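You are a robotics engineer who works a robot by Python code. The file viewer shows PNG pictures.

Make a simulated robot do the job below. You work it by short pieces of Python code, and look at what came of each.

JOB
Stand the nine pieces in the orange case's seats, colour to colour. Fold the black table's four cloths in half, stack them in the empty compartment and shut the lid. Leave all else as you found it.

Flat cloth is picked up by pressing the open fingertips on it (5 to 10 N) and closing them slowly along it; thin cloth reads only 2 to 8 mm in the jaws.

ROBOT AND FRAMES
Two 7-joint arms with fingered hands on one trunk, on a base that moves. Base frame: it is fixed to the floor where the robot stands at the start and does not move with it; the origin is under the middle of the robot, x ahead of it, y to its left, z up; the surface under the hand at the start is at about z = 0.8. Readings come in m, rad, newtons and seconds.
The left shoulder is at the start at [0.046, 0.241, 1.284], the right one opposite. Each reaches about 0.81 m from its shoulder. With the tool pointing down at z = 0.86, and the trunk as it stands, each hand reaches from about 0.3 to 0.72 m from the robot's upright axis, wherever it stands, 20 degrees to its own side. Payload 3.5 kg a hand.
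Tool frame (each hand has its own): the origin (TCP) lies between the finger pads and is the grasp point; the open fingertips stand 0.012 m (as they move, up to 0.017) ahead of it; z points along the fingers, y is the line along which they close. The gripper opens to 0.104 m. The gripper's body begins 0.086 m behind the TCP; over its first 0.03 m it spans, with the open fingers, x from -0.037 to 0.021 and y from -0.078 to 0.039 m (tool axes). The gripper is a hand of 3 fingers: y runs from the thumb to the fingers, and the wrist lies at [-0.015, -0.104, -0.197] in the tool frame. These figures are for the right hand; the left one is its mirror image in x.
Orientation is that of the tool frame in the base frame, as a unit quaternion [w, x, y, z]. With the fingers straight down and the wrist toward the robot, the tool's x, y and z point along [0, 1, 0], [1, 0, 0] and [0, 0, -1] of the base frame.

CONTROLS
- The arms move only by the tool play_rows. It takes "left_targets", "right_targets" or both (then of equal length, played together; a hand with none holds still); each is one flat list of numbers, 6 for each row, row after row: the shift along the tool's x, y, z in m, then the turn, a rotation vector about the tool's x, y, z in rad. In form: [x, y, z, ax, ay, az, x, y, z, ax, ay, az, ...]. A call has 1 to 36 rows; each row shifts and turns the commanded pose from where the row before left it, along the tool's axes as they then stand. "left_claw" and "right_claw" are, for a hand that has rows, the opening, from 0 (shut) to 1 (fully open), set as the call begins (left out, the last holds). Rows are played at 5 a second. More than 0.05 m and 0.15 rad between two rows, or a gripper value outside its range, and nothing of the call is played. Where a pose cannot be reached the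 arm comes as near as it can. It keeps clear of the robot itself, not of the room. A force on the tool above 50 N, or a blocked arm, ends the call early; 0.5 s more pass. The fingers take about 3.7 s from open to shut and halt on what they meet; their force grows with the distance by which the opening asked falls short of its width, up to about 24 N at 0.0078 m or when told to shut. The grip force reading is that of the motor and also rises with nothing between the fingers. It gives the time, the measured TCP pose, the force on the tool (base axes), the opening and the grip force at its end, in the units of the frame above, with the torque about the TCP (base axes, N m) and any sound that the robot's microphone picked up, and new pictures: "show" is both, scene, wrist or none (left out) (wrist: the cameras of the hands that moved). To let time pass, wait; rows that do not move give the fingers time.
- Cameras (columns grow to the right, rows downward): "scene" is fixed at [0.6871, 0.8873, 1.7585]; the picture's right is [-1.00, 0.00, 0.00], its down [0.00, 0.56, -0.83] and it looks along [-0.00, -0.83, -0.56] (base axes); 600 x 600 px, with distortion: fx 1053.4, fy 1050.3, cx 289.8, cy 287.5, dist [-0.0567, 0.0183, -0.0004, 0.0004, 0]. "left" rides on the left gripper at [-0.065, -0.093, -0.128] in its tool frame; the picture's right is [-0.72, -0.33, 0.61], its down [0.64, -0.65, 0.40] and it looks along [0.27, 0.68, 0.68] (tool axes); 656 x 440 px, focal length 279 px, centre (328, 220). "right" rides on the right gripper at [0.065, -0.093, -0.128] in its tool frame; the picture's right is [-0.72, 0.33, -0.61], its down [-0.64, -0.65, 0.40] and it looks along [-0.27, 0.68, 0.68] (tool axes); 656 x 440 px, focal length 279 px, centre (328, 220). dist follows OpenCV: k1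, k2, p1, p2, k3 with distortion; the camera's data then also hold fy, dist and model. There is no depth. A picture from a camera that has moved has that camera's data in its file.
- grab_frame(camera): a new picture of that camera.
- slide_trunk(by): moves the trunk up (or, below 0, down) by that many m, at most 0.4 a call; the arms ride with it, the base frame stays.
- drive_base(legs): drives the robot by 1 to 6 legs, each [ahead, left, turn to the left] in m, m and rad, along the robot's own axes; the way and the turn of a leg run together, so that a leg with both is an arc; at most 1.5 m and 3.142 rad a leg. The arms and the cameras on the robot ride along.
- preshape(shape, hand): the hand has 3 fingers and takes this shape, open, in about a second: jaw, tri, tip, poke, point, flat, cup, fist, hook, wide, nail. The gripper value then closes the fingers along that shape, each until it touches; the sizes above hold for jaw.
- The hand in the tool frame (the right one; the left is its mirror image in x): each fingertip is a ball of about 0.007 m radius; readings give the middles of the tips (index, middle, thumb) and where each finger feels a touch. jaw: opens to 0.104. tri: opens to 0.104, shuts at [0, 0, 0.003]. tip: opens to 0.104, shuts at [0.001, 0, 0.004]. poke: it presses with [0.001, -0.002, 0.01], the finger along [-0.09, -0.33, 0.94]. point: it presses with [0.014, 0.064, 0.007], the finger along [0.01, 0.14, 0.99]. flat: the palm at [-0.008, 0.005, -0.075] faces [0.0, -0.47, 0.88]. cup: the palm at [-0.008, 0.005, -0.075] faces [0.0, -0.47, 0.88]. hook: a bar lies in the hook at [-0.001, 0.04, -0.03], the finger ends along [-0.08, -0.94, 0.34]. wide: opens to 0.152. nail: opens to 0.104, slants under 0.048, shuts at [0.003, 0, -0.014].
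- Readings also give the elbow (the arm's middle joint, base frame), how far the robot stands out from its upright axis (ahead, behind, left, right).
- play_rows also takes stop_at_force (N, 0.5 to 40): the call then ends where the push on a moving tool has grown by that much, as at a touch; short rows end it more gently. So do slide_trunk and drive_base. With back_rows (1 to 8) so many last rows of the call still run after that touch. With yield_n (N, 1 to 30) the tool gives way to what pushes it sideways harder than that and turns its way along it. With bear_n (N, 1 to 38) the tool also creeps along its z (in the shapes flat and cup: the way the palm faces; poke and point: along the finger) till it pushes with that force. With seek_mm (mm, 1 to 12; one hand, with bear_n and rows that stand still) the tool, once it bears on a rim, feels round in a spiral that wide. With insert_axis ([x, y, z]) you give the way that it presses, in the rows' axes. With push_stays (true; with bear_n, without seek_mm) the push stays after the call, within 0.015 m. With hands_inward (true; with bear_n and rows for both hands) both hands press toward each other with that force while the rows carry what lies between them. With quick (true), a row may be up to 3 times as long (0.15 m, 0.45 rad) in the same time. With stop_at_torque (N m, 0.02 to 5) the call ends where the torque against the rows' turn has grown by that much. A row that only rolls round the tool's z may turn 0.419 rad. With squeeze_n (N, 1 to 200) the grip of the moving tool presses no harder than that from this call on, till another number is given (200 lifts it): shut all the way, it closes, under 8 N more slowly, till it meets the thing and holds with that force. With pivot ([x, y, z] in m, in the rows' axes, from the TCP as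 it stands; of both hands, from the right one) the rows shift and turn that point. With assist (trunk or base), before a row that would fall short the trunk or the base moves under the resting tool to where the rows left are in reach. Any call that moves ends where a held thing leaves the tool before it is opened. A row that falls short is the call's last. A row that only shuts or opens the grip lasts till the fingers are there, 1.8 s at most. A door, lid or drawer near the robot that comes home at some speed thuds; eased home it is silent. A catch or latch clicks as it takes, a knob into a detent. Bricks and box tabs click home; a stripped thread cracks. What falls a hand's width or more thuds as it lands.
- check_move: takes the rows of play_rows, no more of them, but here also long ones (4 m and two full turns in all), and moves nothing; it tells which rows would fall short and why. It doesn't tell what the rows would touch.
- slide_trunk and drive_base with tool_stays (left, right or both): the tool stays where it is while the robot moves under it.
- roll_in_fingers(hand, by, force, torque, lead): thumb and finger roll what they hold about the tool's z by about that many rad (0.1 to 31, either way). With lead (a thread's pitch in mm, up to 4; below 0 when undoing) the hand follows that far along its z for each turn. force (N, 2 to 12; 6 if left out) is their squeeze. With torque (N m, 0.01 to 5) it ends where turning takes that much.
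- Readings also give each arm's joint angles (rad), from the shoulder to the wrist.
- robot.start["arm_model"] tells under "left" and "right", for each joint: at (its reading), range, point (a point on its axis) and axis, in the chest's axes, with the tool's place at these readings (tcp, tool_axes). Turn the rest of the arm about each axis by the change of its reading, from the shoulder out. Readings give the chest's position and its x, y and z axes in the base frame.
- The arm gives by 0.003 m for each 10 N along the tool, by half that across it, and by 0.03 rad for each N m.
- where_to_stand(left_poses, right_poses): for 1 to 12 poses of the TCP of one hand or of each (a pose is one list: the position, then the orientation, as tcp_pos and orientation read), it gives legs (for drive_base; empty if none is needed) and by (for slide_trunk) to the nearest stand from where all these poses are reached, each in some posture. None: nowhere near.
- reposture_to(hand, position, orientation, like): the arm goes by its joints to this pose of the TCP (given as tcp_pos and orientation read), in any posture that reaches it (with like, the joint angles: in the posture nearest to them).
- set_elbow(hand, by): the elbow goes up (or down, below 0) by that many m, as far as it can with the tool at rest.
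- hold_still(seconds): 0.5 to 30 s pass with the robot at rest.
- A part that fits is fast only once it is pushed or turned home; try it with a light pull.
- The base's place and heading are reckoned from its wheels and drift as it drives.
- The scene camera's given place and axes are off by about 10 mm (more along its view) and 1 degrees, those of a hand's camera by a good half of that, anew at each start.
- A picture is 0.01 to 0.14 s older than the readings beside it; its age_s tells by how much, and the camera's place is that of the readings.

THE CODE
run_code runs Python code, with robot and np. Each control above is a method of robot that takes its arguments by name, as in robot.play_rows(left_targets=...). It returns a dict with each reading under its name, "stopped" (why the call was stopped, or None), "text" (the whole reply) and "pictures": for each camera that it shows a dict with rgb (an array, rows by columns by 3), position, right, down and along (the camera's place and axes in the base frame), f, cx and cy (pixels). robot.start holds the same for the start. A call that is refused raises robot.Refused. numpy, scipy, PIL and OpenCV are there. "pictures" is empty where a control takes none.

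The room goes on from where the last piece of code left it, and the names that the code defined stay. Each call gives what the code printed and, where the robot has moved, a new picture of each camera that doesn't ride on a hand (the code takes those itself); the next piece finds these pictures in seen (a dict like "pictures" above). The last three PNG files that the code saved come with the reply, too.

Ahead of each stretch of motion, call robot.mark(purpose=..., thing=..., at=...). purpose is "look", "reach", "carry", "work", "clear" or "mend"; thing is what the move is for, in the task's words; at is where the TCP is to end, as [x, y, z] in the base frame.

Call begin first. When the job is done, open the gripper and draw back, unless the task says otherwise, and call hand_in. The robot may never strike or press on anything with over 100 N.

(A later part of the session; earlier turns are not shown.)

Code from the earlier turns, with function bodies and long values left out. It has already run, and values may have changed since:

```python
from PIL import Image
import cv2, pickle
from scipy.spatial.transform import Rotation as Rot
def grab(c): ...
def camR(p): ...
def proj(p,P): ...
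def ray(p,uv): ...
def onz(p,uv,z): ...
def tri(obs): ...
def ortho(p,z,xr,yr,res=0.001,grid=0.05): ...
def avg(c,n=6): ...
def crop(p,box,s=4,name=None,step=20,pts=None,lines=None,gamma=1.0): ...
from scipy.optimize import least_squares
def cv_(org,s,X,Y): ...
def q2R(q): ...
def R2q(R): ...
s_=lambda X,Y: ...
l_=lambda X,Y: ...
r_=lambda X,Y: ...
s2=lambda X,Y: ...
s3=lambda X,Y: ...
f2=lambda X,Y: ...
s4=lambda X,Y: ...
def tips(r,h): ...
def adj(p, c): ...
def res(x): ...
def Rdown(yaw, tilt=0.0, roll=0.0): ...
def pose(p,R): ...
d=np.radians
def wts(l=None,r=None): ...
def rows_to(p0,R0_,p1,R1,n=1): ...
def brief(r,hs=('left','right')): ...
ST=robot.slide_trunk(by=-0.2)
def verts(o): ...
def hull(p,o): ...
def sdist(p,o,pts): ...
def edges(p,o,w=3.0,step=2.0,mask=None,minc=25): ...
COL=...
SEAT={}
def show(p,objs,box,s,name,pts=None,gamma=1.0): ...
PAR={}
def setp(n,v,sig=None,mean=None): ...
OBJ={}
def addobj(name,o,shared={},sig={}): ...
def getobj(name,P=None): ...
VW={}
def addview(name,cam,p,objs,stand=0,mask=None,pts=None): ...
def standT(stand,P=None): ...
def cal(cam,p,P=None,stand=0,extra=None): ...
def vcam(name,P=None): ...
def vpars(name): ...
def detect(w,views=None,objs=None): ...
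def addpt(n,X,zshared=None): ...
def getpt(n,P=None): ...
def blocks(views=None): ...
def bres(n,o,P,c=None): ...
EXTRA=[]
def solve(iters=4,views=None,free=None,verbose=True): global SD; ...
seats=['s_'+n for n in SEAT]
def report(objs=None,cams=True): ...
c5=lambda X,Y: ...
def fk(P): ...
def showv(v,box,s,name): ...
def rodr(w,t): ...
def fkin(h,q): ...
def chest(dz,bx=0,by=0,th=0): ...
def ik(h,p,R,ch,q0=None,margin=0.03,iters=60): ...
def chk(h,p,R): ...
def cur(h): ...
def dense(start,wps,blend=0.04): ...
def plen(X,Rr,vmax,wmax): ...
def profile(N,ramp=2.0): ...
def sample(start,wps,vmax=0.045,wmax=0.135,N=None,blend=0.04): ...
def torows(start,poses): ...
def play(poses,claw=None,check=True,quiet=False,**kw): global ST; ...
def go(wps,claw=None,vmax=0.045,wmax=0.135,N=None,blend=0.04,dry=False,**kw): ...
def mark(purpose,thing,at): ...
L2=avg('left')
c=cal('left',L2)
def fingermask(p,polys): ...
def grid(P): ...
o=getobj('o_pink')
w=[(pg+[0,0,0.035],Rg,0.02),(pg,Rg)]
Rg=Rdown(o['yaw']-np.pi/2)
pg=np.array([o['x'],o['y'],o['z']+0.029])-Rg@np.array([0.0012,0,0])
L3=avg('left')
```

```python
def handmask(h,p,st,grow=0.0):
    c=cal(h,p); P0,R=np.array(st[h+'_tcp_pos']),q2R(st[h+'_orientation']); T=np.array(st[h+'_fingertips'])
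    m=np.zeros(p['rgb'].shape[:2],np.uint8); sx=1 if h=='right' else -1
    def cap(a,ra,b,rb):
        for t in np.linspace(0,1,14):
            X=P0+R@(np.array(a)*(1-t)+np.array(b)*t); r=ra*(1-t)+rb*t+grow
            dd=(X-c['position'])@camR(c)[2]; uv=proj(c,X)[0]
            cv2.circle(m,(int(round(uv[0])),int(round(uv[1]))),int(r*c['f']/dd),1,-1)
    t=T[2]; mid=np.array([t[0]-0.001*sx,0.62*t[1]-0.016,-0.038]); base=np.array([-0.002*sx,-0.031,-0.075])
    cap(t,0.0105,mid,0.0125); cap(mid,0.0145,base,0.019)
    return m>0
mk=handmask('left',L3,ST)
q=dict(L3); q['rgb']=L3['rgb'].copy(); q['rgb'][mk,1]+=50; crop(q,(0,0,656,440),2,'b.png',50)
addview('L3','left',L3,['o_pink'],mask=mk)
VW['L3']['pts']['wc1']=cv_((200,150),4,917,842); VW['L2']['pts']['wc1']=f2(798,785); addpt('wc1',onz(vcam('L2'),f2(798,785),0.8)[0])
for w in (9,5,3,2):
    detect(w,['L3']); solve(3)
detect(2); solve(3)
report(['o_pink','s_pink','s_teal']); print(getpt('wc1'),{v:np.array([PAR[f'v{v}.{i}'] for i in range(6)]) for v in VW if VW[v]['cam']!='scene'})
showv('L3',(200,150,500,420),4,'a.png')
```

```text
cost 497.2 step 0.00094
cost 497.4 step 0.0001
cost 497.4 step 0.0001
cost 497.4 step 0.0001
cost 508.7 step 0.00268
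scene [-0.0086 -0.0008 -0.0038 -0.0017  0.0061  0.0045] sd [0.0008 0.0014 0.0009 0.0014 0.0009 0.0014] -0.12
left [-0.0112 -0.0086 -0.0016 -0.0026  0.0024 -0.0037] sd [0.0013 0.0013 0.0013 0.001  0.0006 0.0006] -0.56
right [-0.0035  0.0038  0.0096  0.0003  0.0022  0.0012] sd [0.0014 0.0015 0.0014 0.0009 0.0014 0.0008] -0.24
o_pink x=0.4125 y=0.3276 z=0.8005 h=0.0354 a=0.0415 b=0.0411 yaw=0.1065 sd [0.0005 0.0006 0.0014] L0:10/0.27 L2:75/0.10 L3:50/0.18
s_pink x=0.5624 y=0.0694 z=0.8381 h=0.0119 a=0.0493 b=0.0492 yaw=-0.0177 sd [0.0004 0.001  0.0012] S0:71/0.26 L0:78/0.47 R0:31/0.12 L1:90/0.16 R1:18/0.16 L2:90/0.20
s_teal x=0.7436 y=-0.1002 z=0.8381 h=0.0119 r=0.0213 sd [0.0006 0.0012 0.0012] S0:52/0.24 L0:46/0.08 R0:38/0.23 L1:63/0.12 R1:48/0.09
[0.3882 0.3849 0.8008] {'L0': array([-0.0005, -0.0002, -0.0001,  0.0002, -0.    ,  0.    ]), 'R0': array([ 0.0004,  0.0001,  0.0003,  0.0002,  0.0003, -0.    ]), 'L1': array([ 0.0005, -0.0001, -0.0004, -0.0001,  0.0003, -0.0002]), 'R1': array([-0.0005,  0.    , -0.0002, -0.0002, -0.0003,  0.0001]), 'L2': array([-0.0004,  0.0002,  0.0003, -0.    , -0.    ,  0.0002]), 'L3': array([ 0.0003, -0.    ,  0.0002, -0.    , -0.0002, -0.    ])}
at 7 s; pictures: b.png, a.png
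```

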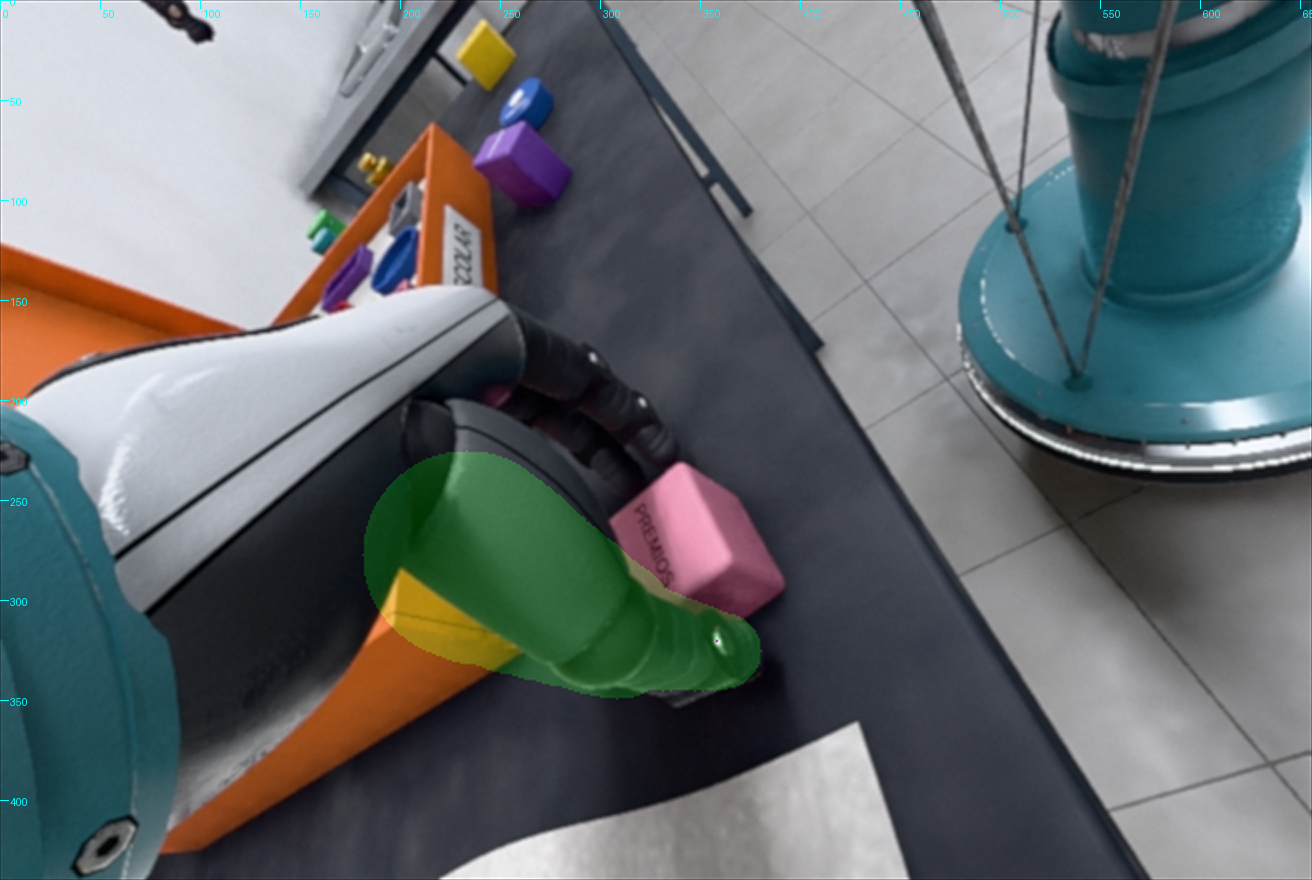

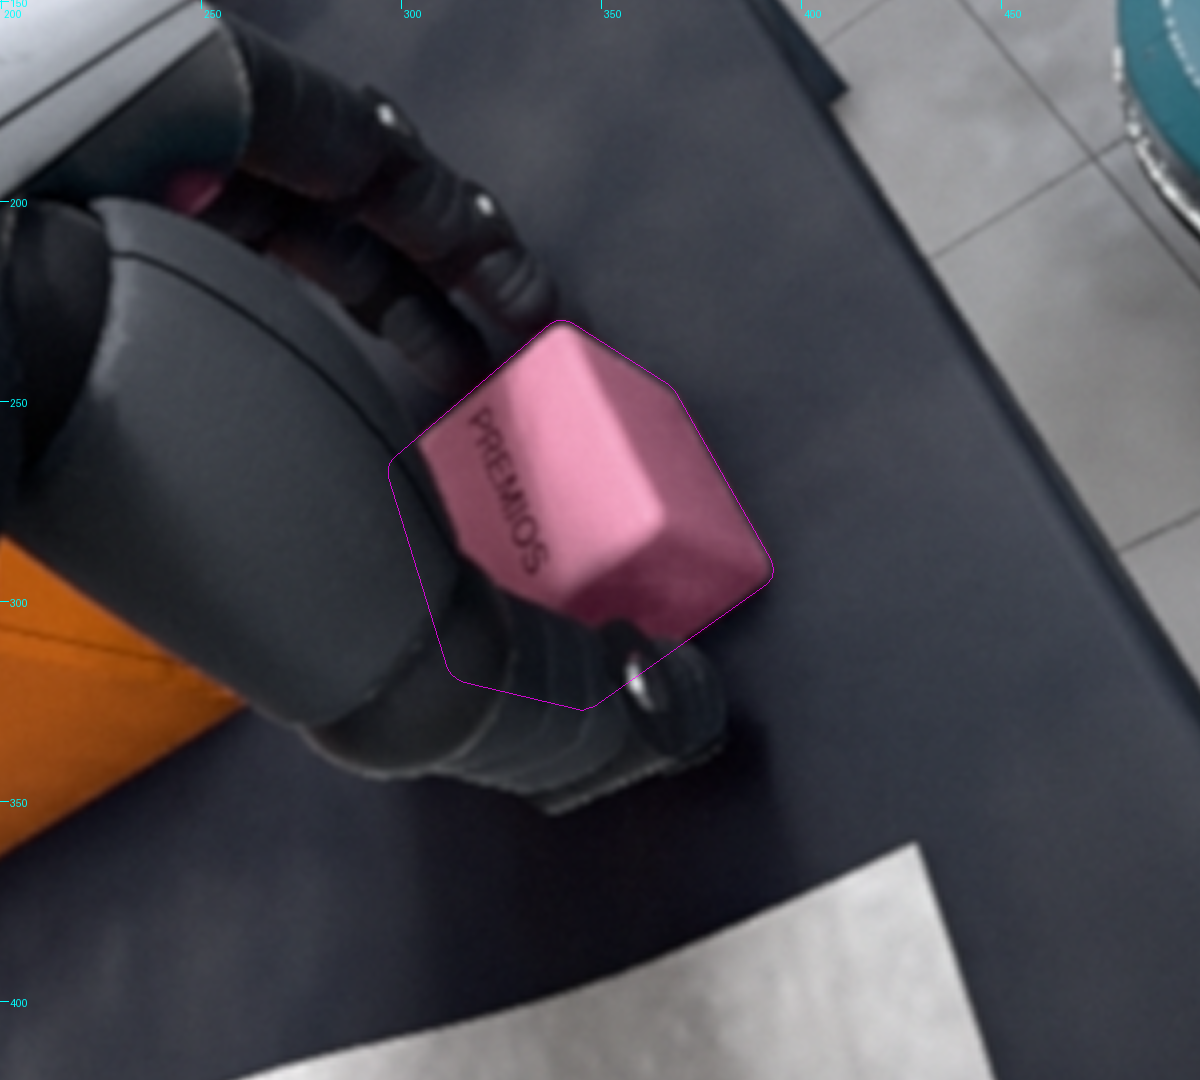

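```python
def grip(h,claw,n=1,**kw):
    return play({h:[cur(h)]*n},claw={h:claw},check=False,**kw)
mark('reach','pink piece',cur('left')[0])
grip('left',0.0,squeeze_n=12)
print(ST['text'])
L4=avg('left')
show(cal('left',L4),[getobj('o_pink')],(200,150,500,420),4,'a.png',pts=proj(cal('left',L4),tips(ST,'left')))
```

```text
left n=1 t=9.2 stop=None p=[0.4078 0.3254 0.8273] err=[ 0.1  0.1 -0.2] rot=[0. 0. 0.] F=[0.2, 0.6, -0.2] w=0.0342 g=12.3
    ['left_mean force: [0.23, 0.58, 0.03]', 'left_touch: [[-0.0059, 0.0182, 0.0032], [0.0108, 0.0181, 0.0033], [0.0005, -0.0219, 0.0027]]', 'right_mean force: [-0.11, 0.2, -0.1]', "left joints allow a turn about the tool's z of: [2.618, -1.222]"]
t: 9.2
left_tcp_pos: [0.4078, 0.3254, 0.8273]
left_orientation: [-0.001, 0.999, 0.054, -0.002]
left_force: [0.2, 0.6, -0.2]
left_mean force: [0.23, 0.58, 0.03]
left_wrist_torque: [-0.09, 0.03, -0.01]
left_grip_width: 0.0342
left_gripper_force: 12.3
left_shape: jaw
left_fingertips: [[-0.006, 0.0223, 0.0042], [0.0108, 0.0227, 0.0042], [-0.0001, -0.027, 0.003]]
left_touch: [[-0.0059, 0.0182, 0.0032], [0.0108, 0.0181, 0.0033], [0.0005, -0.0219, 0.0027]]
left_joint angles: [0.934, 1.468, -0.82, 1.995, 2.016, -1.15, -1.11]
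left_elbow: [0.156, 0.538, 1.052]
right_tcp_pos: [0.5286, -0.2059, 1.0171]
right_orientation: [-0.001, 0.707, 0.707, 0.001]
right_force: [0.0, 0.2, -0.2]
right_mean force: [-0.11, 0.2, -0.1]
right_wrist_torque: [-0.02, 0.0, -0.01]
right_grip_width: 0.1037
right_gripper_force: 0.1
right_shape: jaw
right_fingertips: [[0.0061, 0.0577, 0.0029], [-0.0108, 0.0587, 0.0043], [-0.0005, -0.059, 0.0017]]
right_joint angles: [1.51, 0.675, -0.672, 2.077, 0.997, -2.011, 0.937]
right_elbow: [0.349, -0.415, 1.027]
left joints allow a turn about the tool's z of: [2.618, -1.222]
trunk travel left (down, up): [-0.179, 0.575]
robot x, y, heading: [-0.0007, -0.0009, 0.0]
stands out: [0.6, 0.24, 0.6, 0.49]
chest position: [0.0881, -0.0, 1.0849]
chest axes: [[0.9696, 0.0, -0.2445], [0.0, 1.0, 0.0], [0.2445, 0.0, 0.9696]]
at 9 s; pictures: scene, a.png
```

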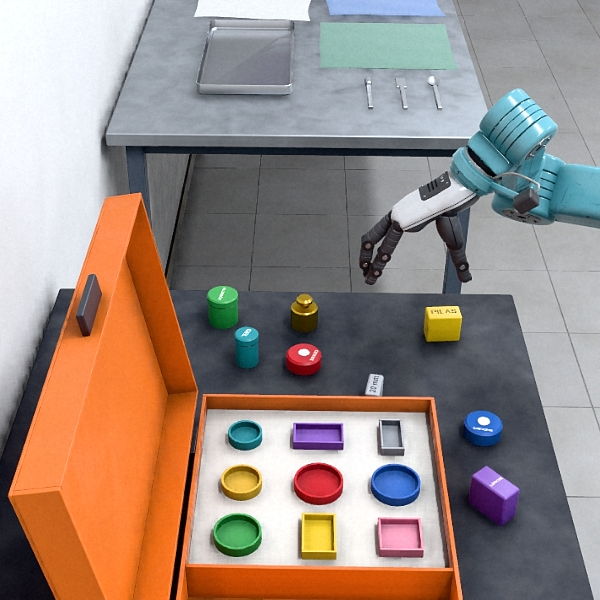

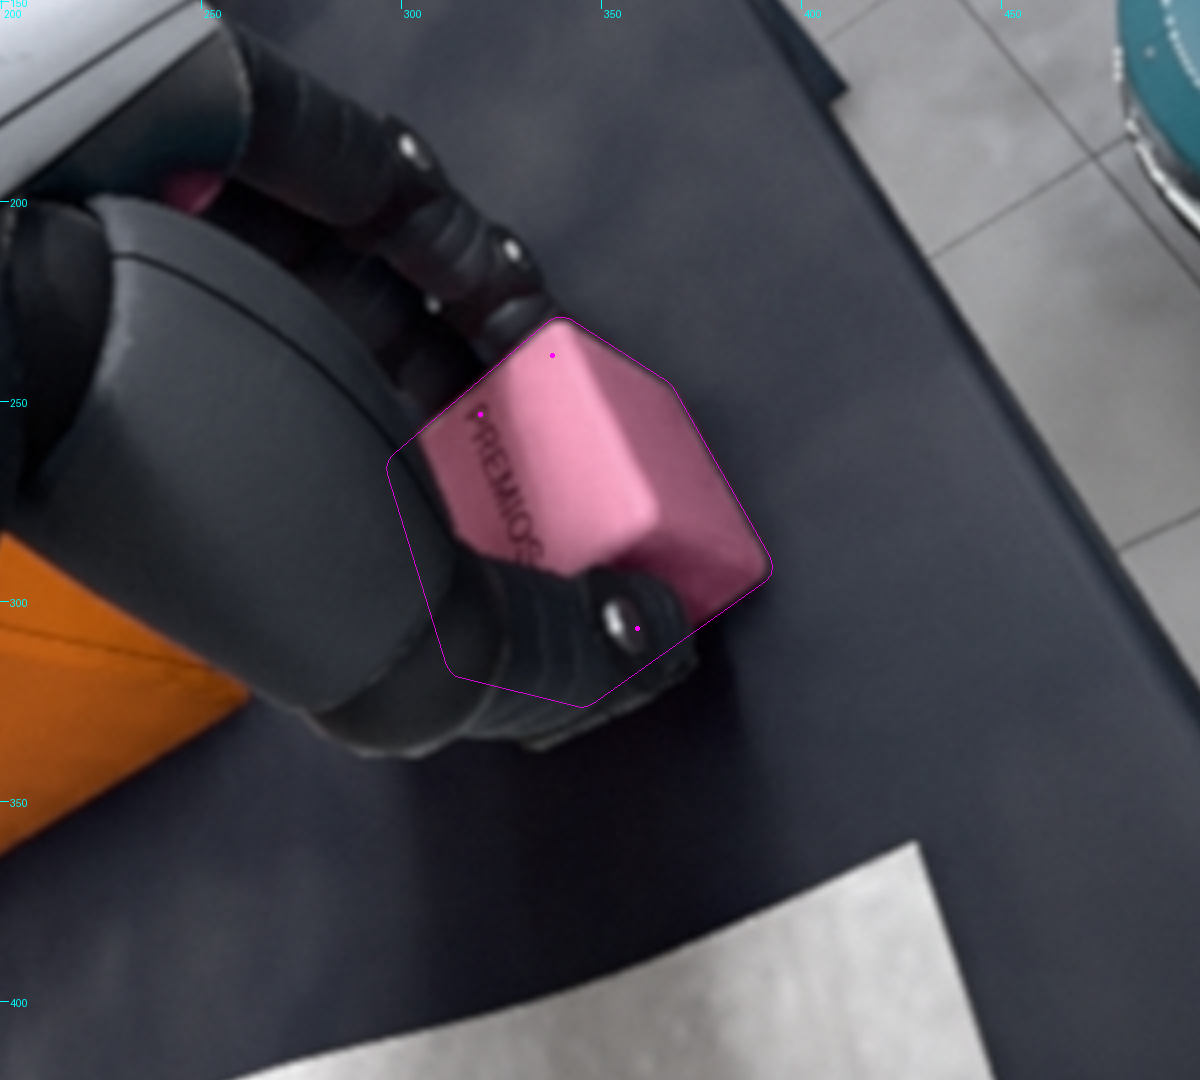

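```python
HELD={}
def take(h,n,o=None):
    o=o or getobj('o_'+n); p,R=cur(h)
    Ro=Rot.from_euler('z',o.get('yaw',0)).as_matrix()
    HELD[h]=dict(n=n,t=R.T@(np.array([o['x'],o['y'],o['z']])-p),R=R.T@Ro)
    print('held offset',HELD[h]['t'],'touch',ST.get(h+'_touch'))
def seatpose(h,yaw_tool,above):
    # tool pose which puts the held piece's bottom centre 'above' over the rim, upright
    H=HELD[h]; s=getobj('s_'+H['n']); Rt=Rdown(yaw_tool)
    Ro=Rt@H['R']; oy=np.arctan2(Ro[1,0],Ro[0,0])
    if s['kind']=='box': oy=s['yaw']+np.round((oy-s['yaw'])/(np.pi/2))*np.pi/2
    Rt=Rot.from_euler('z',oy).as_matrix()@H['R'].T
    return np.array([s['x'],s['y'],s['z']+s['h']+above])-Rt@H['t'],Rt
take('left','pink')
ph,Rh=seatpose('left',0,0.007); p0,R0_=cur('left')
w=[(np.r_[p0[:2],0.925],R0_,0.05),(np.r_[ph[:2],0.93],Rh,0.04),(ph,Rh)]
go({'left':w},dry=True)
mark('carry','pink piece',ph)
go({'left':w})
print(ST.get('left_touch'))
L5=avg('left'); S5=avg('scene'); R5=avg('right')
def heldobj(h):
    H=HELD[h]; p,R=cur(h); o=getobj('o_'+H['n']); o.update(x=0,y=0,z=0,yaw=0,T=(R@H['R'],p+R@H['t'])); return o
def viewheld(h,P,Sp,s=5):
    o=heldobj(h); ss=getobj('s_'+HELD[h]['n']); c=cal(h,P); uv=proj(c,o['T'][1])[0]
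    a=show(c,[o,ss],(int(uv[0]-75),int(uv[1]-70),int(uv[0]+75),int(uv[1]+70)),s,None)
    c=cal('scene',Sp); uv=proj(c,o['T'][1])[0]
    b=show(c,[o,ss],(int(uv[0]-40),int(uv[1]-60),int(uv[0]+40),int(uv[1]+40)),7,None)
    im=Image.new('RGB',(a.width+b.width,max(a.height,b.height))); im.paste(a,(0,0)); im.paste(b,(a.width,0)); im.save('a.png')
viewheld('left',L5,S5); crop(L5,(0,0,656,440),2,'b.png',50)
```

```text
held offset [ 0.005  -0.0016  0.0267] touch [[-0.0059, 0.0182, 0.0032], [0.0108, 0.0181, 0.0033], [0.0005, -0.0219, 0.0027]]
16 every row is in reach
left fingertips at the last pose, as now bent (base frame): [[0.586, 0.058, 0.88], [0.587, 0.075, 0.88], [0.537, 0.065, 0.881]]
left n=16 t=12.8 stop=None p=[0.5642 0.0641 0.8838] err=[ 0.1459 -0.4393  0.1127] rot=[-0.0003  0.0048 -0.0008] F=[-0.2, 0.2, -0.1] w=0.0344 g=12.0
    ['left_touch: [[-0.0054, 0.0184, 0.0046], [0.0122, 0.0188, 0.0037], [0.0001, -0.0219, 0.0028]]', "left joints allow a turn about the tool's z of: [2.618, -2.269]"]
[[-0.0054, 0.0184, 0.0046], [0.0122, 0.0188, 0.0037], [0.0001, -0.0219, 0.0028]]
at 13 s; pictures: scene, a.png, b.png
```

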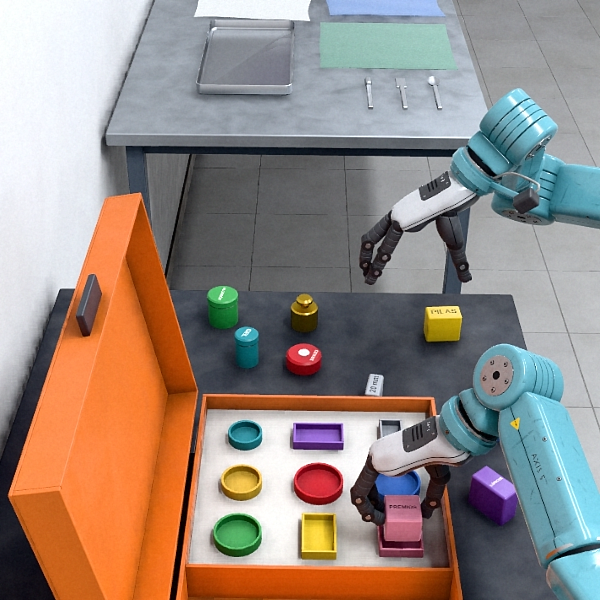

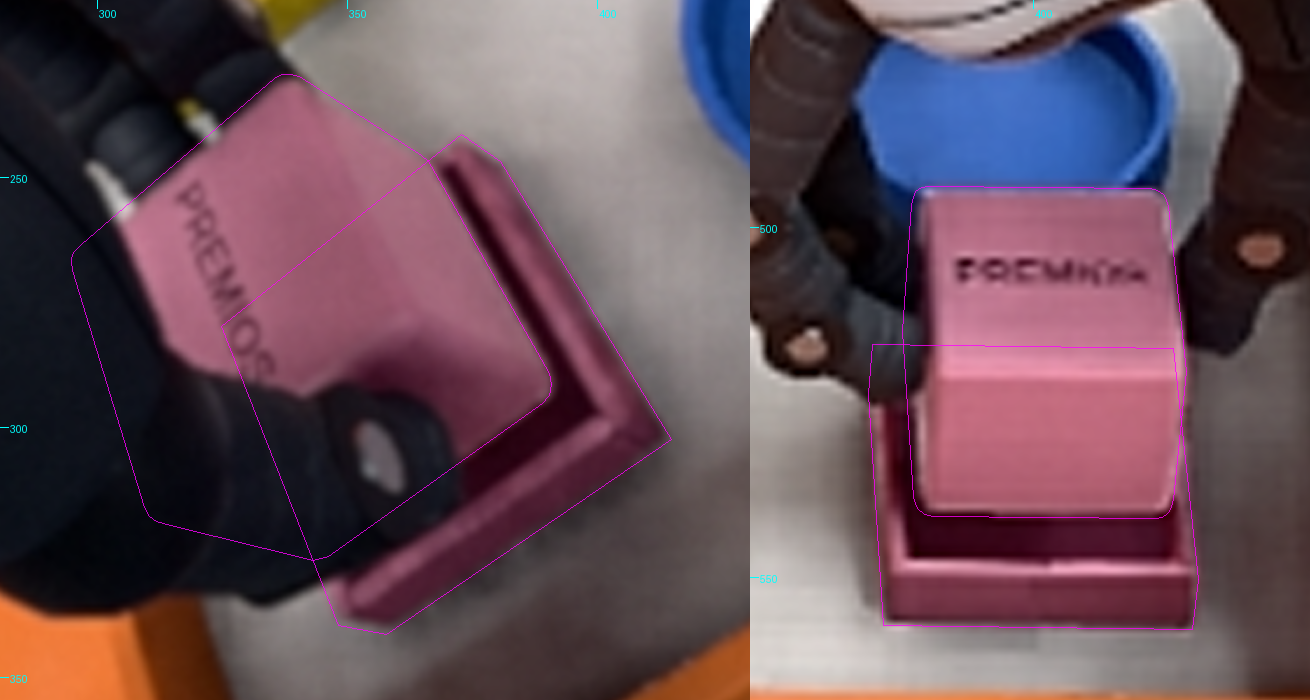

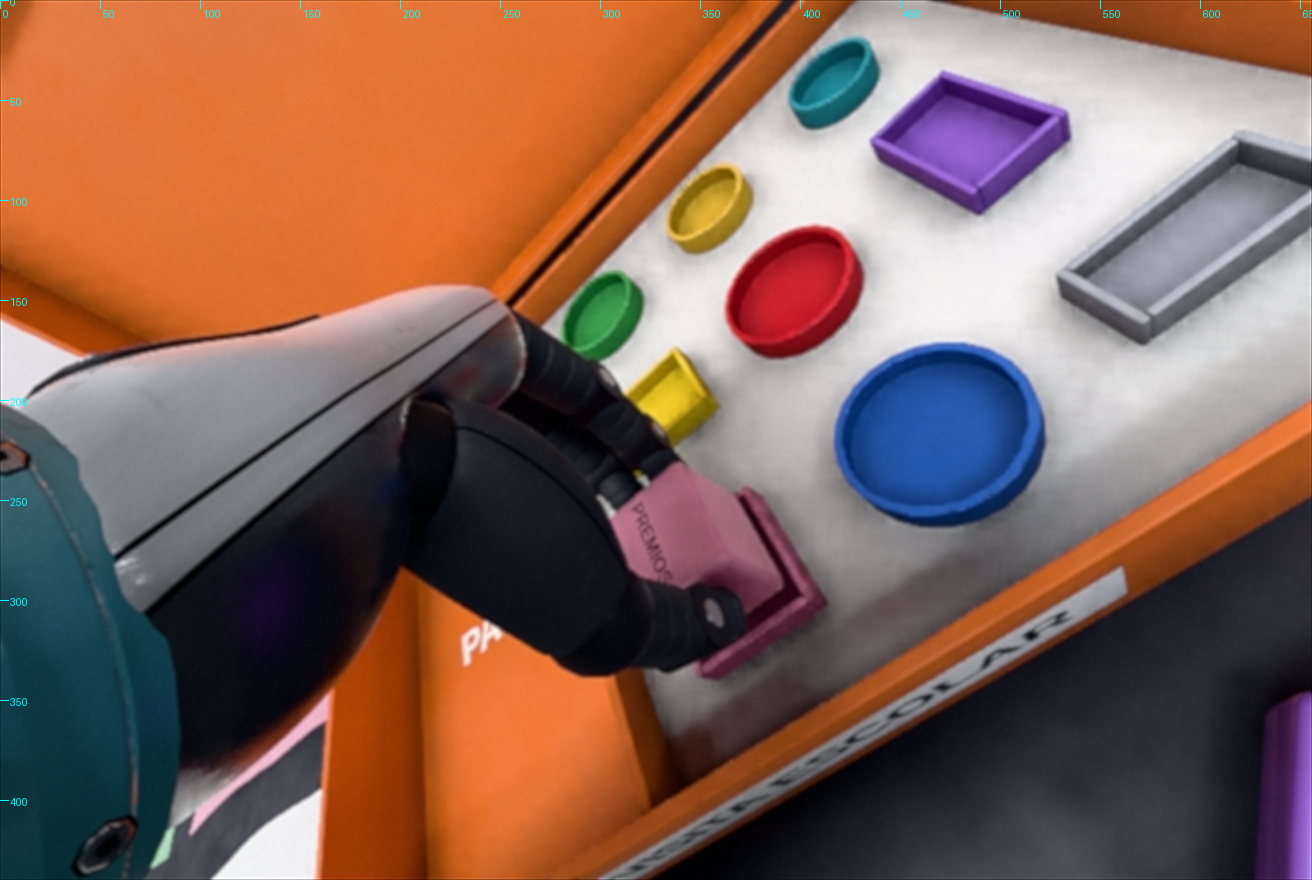

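```python
def nv(cam,p,objs,**kw):
    n=f"{cam[0].upper()}{len(VW)}x"; addview(n,cam,p,objs,stand=globals().get('STAND',0) if cam!='scene' else 0,**kw)
    return n
n=nv('left',L5,['s_teal','s_gold','s_green','s_red','s_blue','s_purple'])
for w in (3,2): detect(w,[n]); solve(2)
report(['s_pink','s_teal','s_blue']); print(np.array([PAR[f'v{n}.{i}'] for i in range(6)]))
def insert(h,yaw,depth=0.0125,f=4,dxy=(0,0)):
    ph,Rh=seatpose(h,yaw,0.004); pe,_=seatpose(h,yaw,-depth); dd=np.r_[dxy,0]; ph=ph+dd; pe=pe+dd
    print('correction mm',(ph-cur(h)[0])*1000)
    mark('carry',HELD[h]['n']+' piece',pe)
    n=int(np.ceil((ph[2]-pe[2])/0.004))
    ps=[(ph,Rh)]+[(ph+(pe-ph)*(i+1)/n,Rh) for i in range(n)]
    play({h:ps},stop_at_force=f)
    p,R=cur(h); b=p+R@HELD[h]['t']; s=getobj('s_'+HELD[h]['n']); print('bottom under rim mm',round((s['z']+s['h']-b[2])*1000,1),'off',(b[:2]-[s['x'],s['y']])*1000,ST.get(h+'_touch'))
insert('left',0)
L6=avg('left',3); S6=avg('scene',3); viewheld('left',L6,S6)
```

```text
cost 559.1 step 0.00591
cost 540.5 step 0.00036
scene [-0.0086 -0.0008 -0.0038 -0.0017  0.0061  0.0047] sd [0.0007 0.0013 0.0009 0.0013 0.0009 0.0013] -0.17
left [-0.0115 -0.0085 -0.0016 -0.0025  0.0023 -0.0038] sd [0.0011 0.001  0.0011 0.0009 0.0005 0.0005] -0.59
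right [-0.0034  0.0039  0.0097  0.0002  0.0023  0.0012] sd [0.0014 0.0015 0.0014 0.0008 0.0011 0.0008] -0.28
s_pink x=0.5624 y=0.0694 z=0.8380 h=0.0121 a=0.0493 b=0.0492 yaw=-0.0177 sd [0.0004 0.0007 0.001 ] S0:71/0.27 L0:78/0.47 R0:31/0.13 L1:90/0.18 R1:18/0.14 L2:90/0.23
s_teal x=0.7436 y=-0.1002 z=0.8380 h=0.0121 r=0.0214 sd [0.0005 0.0009 0.001 ] S0:52/0.21 L0:46/0.10 R0:38/0.23 L1:63/0.09 R1:48/0.11 L9x:71/0.14
s_blue x=0.5609 y=-0.0139 z=0.8380 h=0.0121 r=0.0295 sd [0.0004 0.0008 0.001 ] S0:75/0.10 L0:82/0.13 R0:81/0.09 L1:58/0.07 R1:90/0.10 L9x:90/0.12
[-0.0006  0.0002 -0.0002  0.     -0.0001 -0.0001]
correction mm [-0.181   0.4005 -2.9898]
left n=6 t=14.8 stop=stopped in row 6 (left hand): the force on the tool changed by as much as was asked; the commanded pose now lies on the row's line, as far along as the tool got p=[0.5644 0.0644 0.8684] err=[ 0.381  -0.1005  4.0898] rot=[ 0.001  -0.0051 -0.0008] F=[0.3, 0.7, 1.6] w=0.0347 g=11.6
    ['left_touch: [[-0.0048, 0.0181, 0.0039], [0.0123, 0.0173, 0.0035], [0.0005, -0.0215, 0.0031]]', "left joints allow a turn about the tool's z of: [2.793, -2.269]", "stopped in row 6 (left hand): the force on the tool changed by as much as was asked; the commanded pose now lies on the row's line, as far along as the tool got"]
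bottom under rim mm 8.4 off [ 0.5209 -0.0726] [[-0.0048, 0.0181, 0.0039], [0.0123, 0.0173, 0.0035], [0.0005, -0.0215, 0.0031]]
at 15 s; pictures: scene, a.png
```

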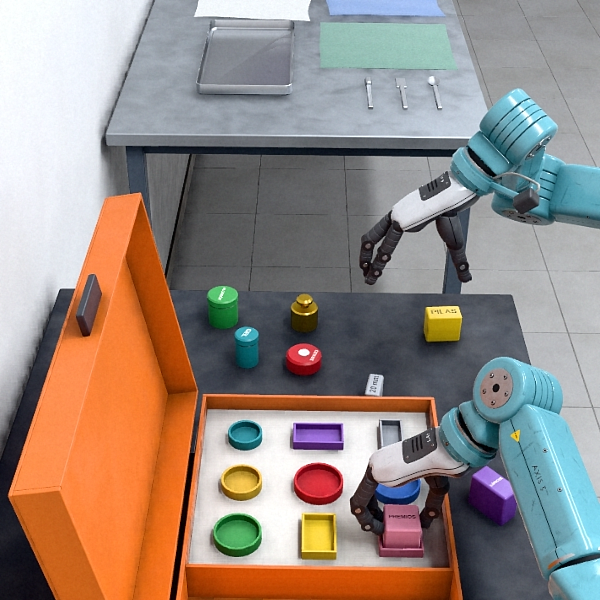

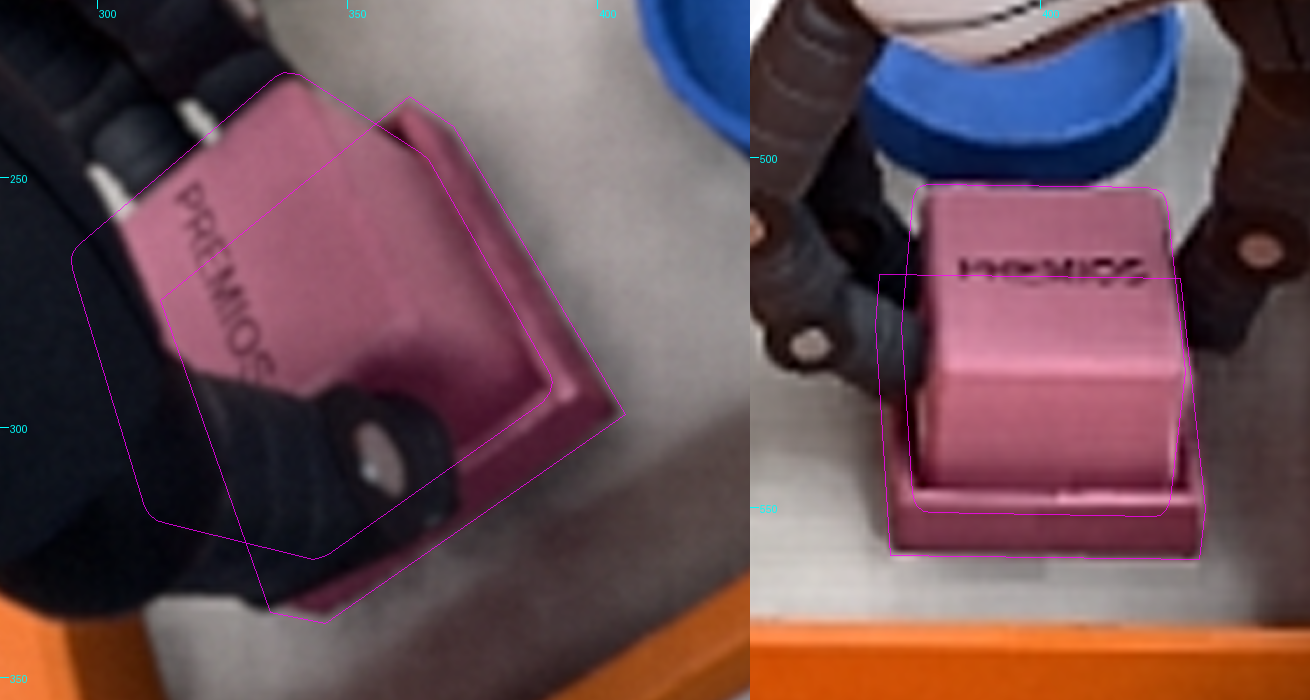

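```python
def wid2claw(w): return float(np.clip((w-0.002)/0.1025,0,1))
p0,R0_=cur('left')
park=np.array([0.53,0.42,0.99])
mark('clear','pink piece',park)
grip('left',wid2claw(0.052))
o=getobj('o_blue'); Rg=Rdown(d(55)); pb=np.array([o['x'],o['y'],o['z']+0.017])-Rg@np.array([-0.0015,0,0])
mark('reach','blue piece',pb)
go({'left':[(p0+[0,0,0.07],R0_,0.03),(park,Rdown(d(-20)))],'right':[(pb+[0,0,0.09],Rg,0.03),(pb+[0,0,0.035],Rg)]},claw={'right':wid2claw(0.068)})
print(ST['right_fingertips'])
Rp=avg('right'); Sp=avg('scene'); Lp=avg('left')
show(cal('right',Rp),[getobj(o) for o in OBJ],(0,0,656,440),2,'a.png'); crop(Lp,(0,0,656,440),2,'b.png',50)
```

```text
left n=1 t=16.1 stop=None p=[0.5642 0.0643 0.8681] err=[-0.2 -0.1 -0.3] rot=[-0.0014  0.0014 -0.    ] F=[0.3, 0.7, 0.5] w=0.0504 g=0.0
    ['left_mean force: [0.3, 0.52, 0.87]', 'right_mean force: [0.08, 0.03, -0.08]', "left joints allow a turn about the tool's z of: [2.793, -2.269]"]
left n=11 t=18.8 stop=None p=[0.5294 0.4202 0.9905] err=[-0.6  0.2  0.5] rot=[-0.0049 -0.0034  0.0037] F=[0.1, 0.3, -0.6] w=0.0507 g=0.1
right n=11 t=18.8 stop=None p=[ 0.4315 -0.1501  0.8526] err=[0.3781 0.0034 0.0883] rot=[ 0.      0.     -0.0029] F=[0.2, 0.2, 0.3] w=0.0679 g=0.1
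    ["left joints allow a turn about the tool's z of: [1.396, -2.967]", "right joints allow a turn about the tool's z of: [0.524, -3.491]"]
[[0.0058, 0.0407, 0.0041], [-0.0115, 0.0409, 0.0043], [-0.0006, -0.0409, 0.0029]]
at 19 s; pictures: scene, a.png, b.png
```

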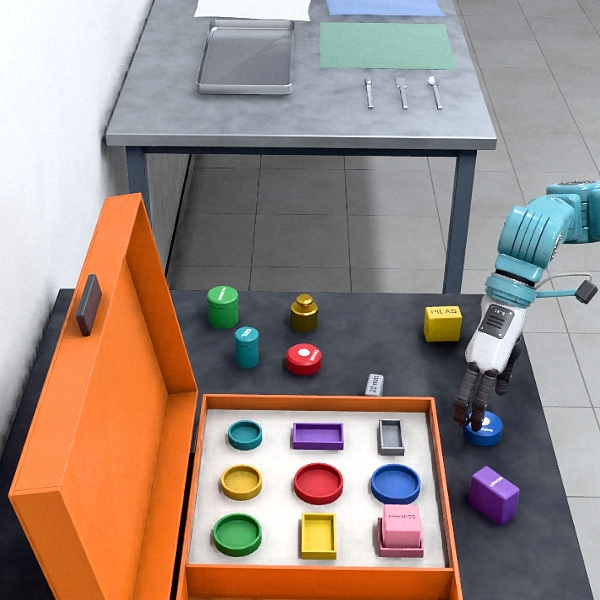

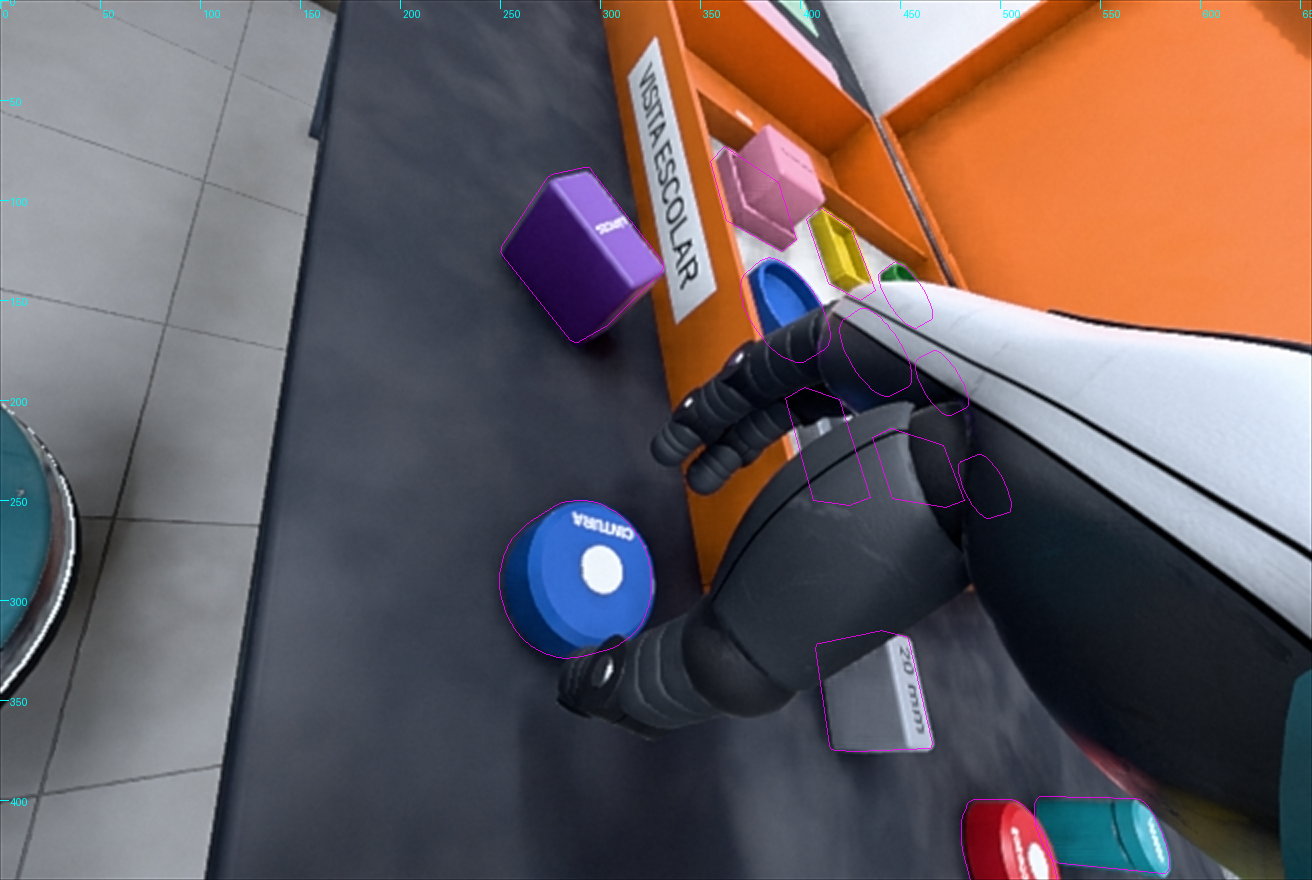

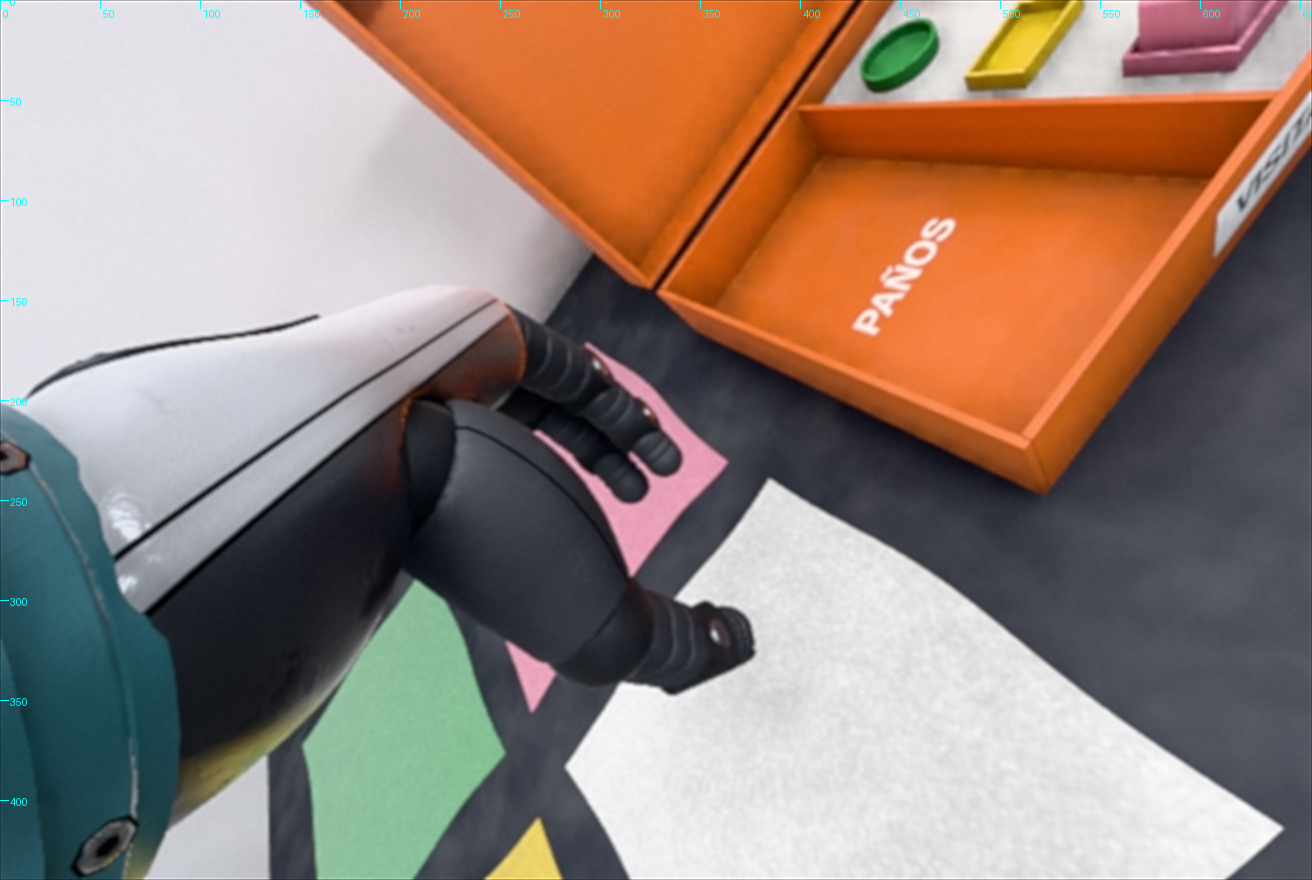

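```python
def bodymask(h,p,st):
    m=handmask(h,p,st,0.001).astype(np.uint8)
    poly=np.array([(0,196),(40,172),(160,152),(215,138),(252,140),(268,165),(266,200),(300,240),(316,290),(290,330),(200,292),(170,350),(90,420),(80,440),(0,440)],float)
    c=cal(h,p); P0,R=np.array(st[h+'_tcp_pos']),q2R(st[h+'_orientation'])
    if h=='right': poly[:,0]=670-poly[:,0]
    cv2.fillPoly(m,[poly.astype(np.int32)],1); return m>0
n=nv('right',Rp,['o_blue','o_purple','o_grey','o_teal'],mask=bodymask('right',Rp,ST)); Lpark=Lp
n2=nv('left',Lp,['s_green','s_yellow'])
for w in (3,2): detect(w,[n,n2]); solve(2)
report(['o_blue','o_purple','o_grey','s_blue']); print(np.array([PAR[f'v{n}.{i}'] for i in range(6)]))
o=getobj('o_blue'); pb=np.array([o['x'],o['y'],o['z']+0.0175])-Rg@np.array([-0.0015,0,0])
mark('reach','blue piece',pb)
go({'right':[(pb,Rg)]},vmax=0.015)
grip('right',0.0,squeeze_n=10)
take('right','blue')
Rp=avg('right',3); Sp=avg('scene',3); viewheld('right',Rp,Sp)
```

```text
cost 625.9 step 0.00574
cost 616.7 step 0.00143
scene [-0.0098 -0.0015 -0.0039 -0.0011  0.0049  0.0046] sd [0.0007 0.001  0.0008 0.0011 0.0009 0.0012] -0.12
left [-0.0113 -0.0094 -0.0021 -0.0022  0.0025 -0.0035] sd [0.001  0.001  0.001  0.0007 0.0005 0.0005] -0.55
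right [-0.0018  0.0052  0.0096 -0.001   0.0024  0.0016] sd [0.0012 0.0012 0.0011 0.0006 0.0007 0.0006] -0.24
o_blue x=0.4328 y=-0.1504 z=0.8000 h=0.0203 r=0.0254 sd [0.0004 0.0005 0.0008] S0:59/0.23 R0:79/0.18 R1:75/0.06 R10x:64/0.15
o_purple x=0.4408 y=-0.0148 z=0.8000 h=0.0475 a=0.0541 b=0.0290 yaw=-0.8685 sd [0.0004 0.0005 0.0008] S0:85/0.17 R10x:82/0.19
o_grey x=0.5737 y=-0.2067 z=0.8000 h=0.0391 a=0.0201 b=0.0457 yaw=-0.2044 sd [0.0005 0.0006 0.0008] R0:47/0.26 R1:68/0.15 S2:26/0.13 R10x:52/0.16
s_blue x=0.5611 y=-0.0136 z=0.8378 h=0.0121 r=0.0294 sd [0.0003 0.0005 0.0007] S0:75/0.10 L0:82/0.14 R0:81/0.10 L1:58/0.08 R1:90/0.11 L9x:90/0.11
[ 0.0015 -0.0004 -0.0008 -0.0001 -0.0001  0.0002]
right n=4 t=20.1 stop=None p=[ 0.4318 -0.15    0.8176] err=[ 0.2262 -0.4345  0.086 ] rot=[0.     0.     0.0059] F=[0.3, 0.2, -0.1] w=0.0679 g=0.1
    ["right joints allow a turn about the tool's z of: [1.047, -3.491]"]
right n=1 t=22.0 stop=None p=[ 0.4316 -0.1496  0.8178] err=[-0.2  0.4  0.2] rot=[0. 0. 0.] F=[0.1, 0.5, 0.5] w=0.0414 g=10.9
    ['left_mean force: [0.1, -0.16, -0.36]', 'right_mean force: [0.29, 0.32, -0.07]', 'right_touch: [[0.0047, 0.0216, 0.0037], [-0.0103, 0.0225, 0.0034], [-0.0014, -0.0267, 0.0027]]', "right joints allow a turn about the tool's z of: [1.047, -3.491]"]
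held offset [-0.0015  0.      0.0178] touch [[0.0047, 0.0216, 0.0037], [-0.0103, 0.0225, 0.0034], [-0.0014, -0.0267, 0.0027]]
at 22 s; pictures: scene, a.png
```

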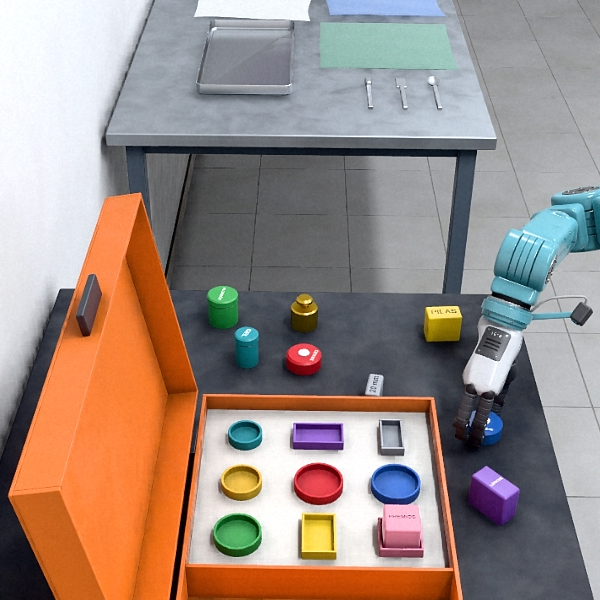

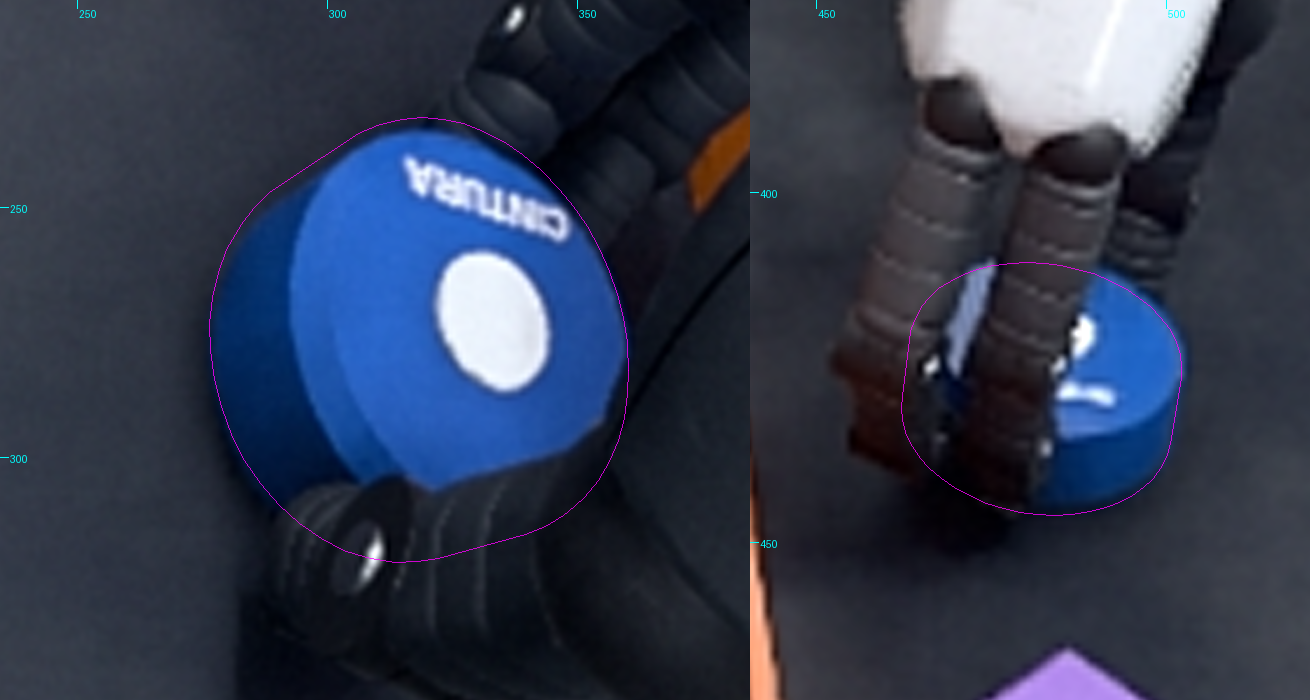

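```python
def fitheld(h,P,sig=(0.003,0.003,0.0003,0.004,0.004,0.04),ws=(5,3,2),extra_mask=None):
    H=HELD[h]; c=cal(h,P); mk=bodymask(h,P,ST); t0,R0h=H['t'].copy(),H['R'].copy()
    if extra_mask is not None: mk=mk|extra_mask
    def setx(x): H['t']=t0+x[:3]; H['R']=Rot.from_rotvec(x[3:6]).as_matrix()@R0h
    x=np.zeros(7); sg=np.r_[sig,0.5]
    for w in ws:
        setx(x); E=edges(c,heldobj(h),w,mask=mk)
        def f(x):
            setx(x); return np.r_[(sdist(c,heldobj(h),E)-x[6]-PAR[h+'.bias'])/0.35/np.sqrt(max(1,len(E)/20)),x/sg]
        s=least_squares(f,x,loss='soft_l1',x_scale=sg,diff_step=None,jac='3-point'); x=s.x
    setx(x); print('fit shift mm',x[:3]*1000,'rot',x[3:6],'bias',x[6].round(2),'n',len(E),'med',np.median(np.abs(sdist(c,heldobj(h),E)-x[6]-PAR[h+'.bias'])).round(2),'t',H['t'])
def touchcentre(h,r):
    T=np.array(ST[h+'_touch'])[:,:2]
    return least_squares(lambda c:np.linalg.norm(T-c,axis=1)-r,[0,0]).x
fitheld('right',Rp); print(touchcentre('right',0.025))
def carry(h,yaw,zc=0.905,dry=False,above=0.006):
    ph,Rh=seatpose(h,yaw,above); p0,R0_=cur(h); zt=zc+HELD[h]['t'][2]
    w=[(np.r_[p0[:2],zt+0.01],R0_,0.05),(np.r_[ph[:2],zt+0.01],Rh,0.035),(ph,Rh)]
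    mark('carry',HELD[h]['n']+' piece',ph)
    go({h:w},dry=dry)
carry('right',d(30),zc=0.885)
print(touchcentre('right',0.025))
Rp=avg('right'); Sp=avg('scene'); viewheld('right',Rp,Sp); show(cal('right',Rp),[getobj(o) for o in seats],(0,0,656,440),2,'b.png')
```

```text
fit shift mm [-0.9627 -1.408  -0.0077] rot [ 0.0005 -0.0011  0.0107] bias 0.08 n 48 med 0.13 t [-0.0024 -0.0014  0.0178]
[-0.0042 -0.0018]
right n=9 t=24.2 stop=None p=[ 0.5614 -0.0107  0.8733] err=[ 0.3131  0.1458 -0.3447] rot=[-0.0002  0.0016 -0.0045] F=[0.2, 0.2, -0.2] w=0.0411 g=10.0
    ['right_touch: [[0.0049, 0.0217, 0.0042], [-0.0099, 0.0217, 0.0042], [-0.0009, -0.0262, 0.0032]]', "right joints allow a turn about the tool's z of: [2.269, -1.92]"]
[-0.0028 -0.0019]
at 24 s; pictures: scene, a.png, b.png
```

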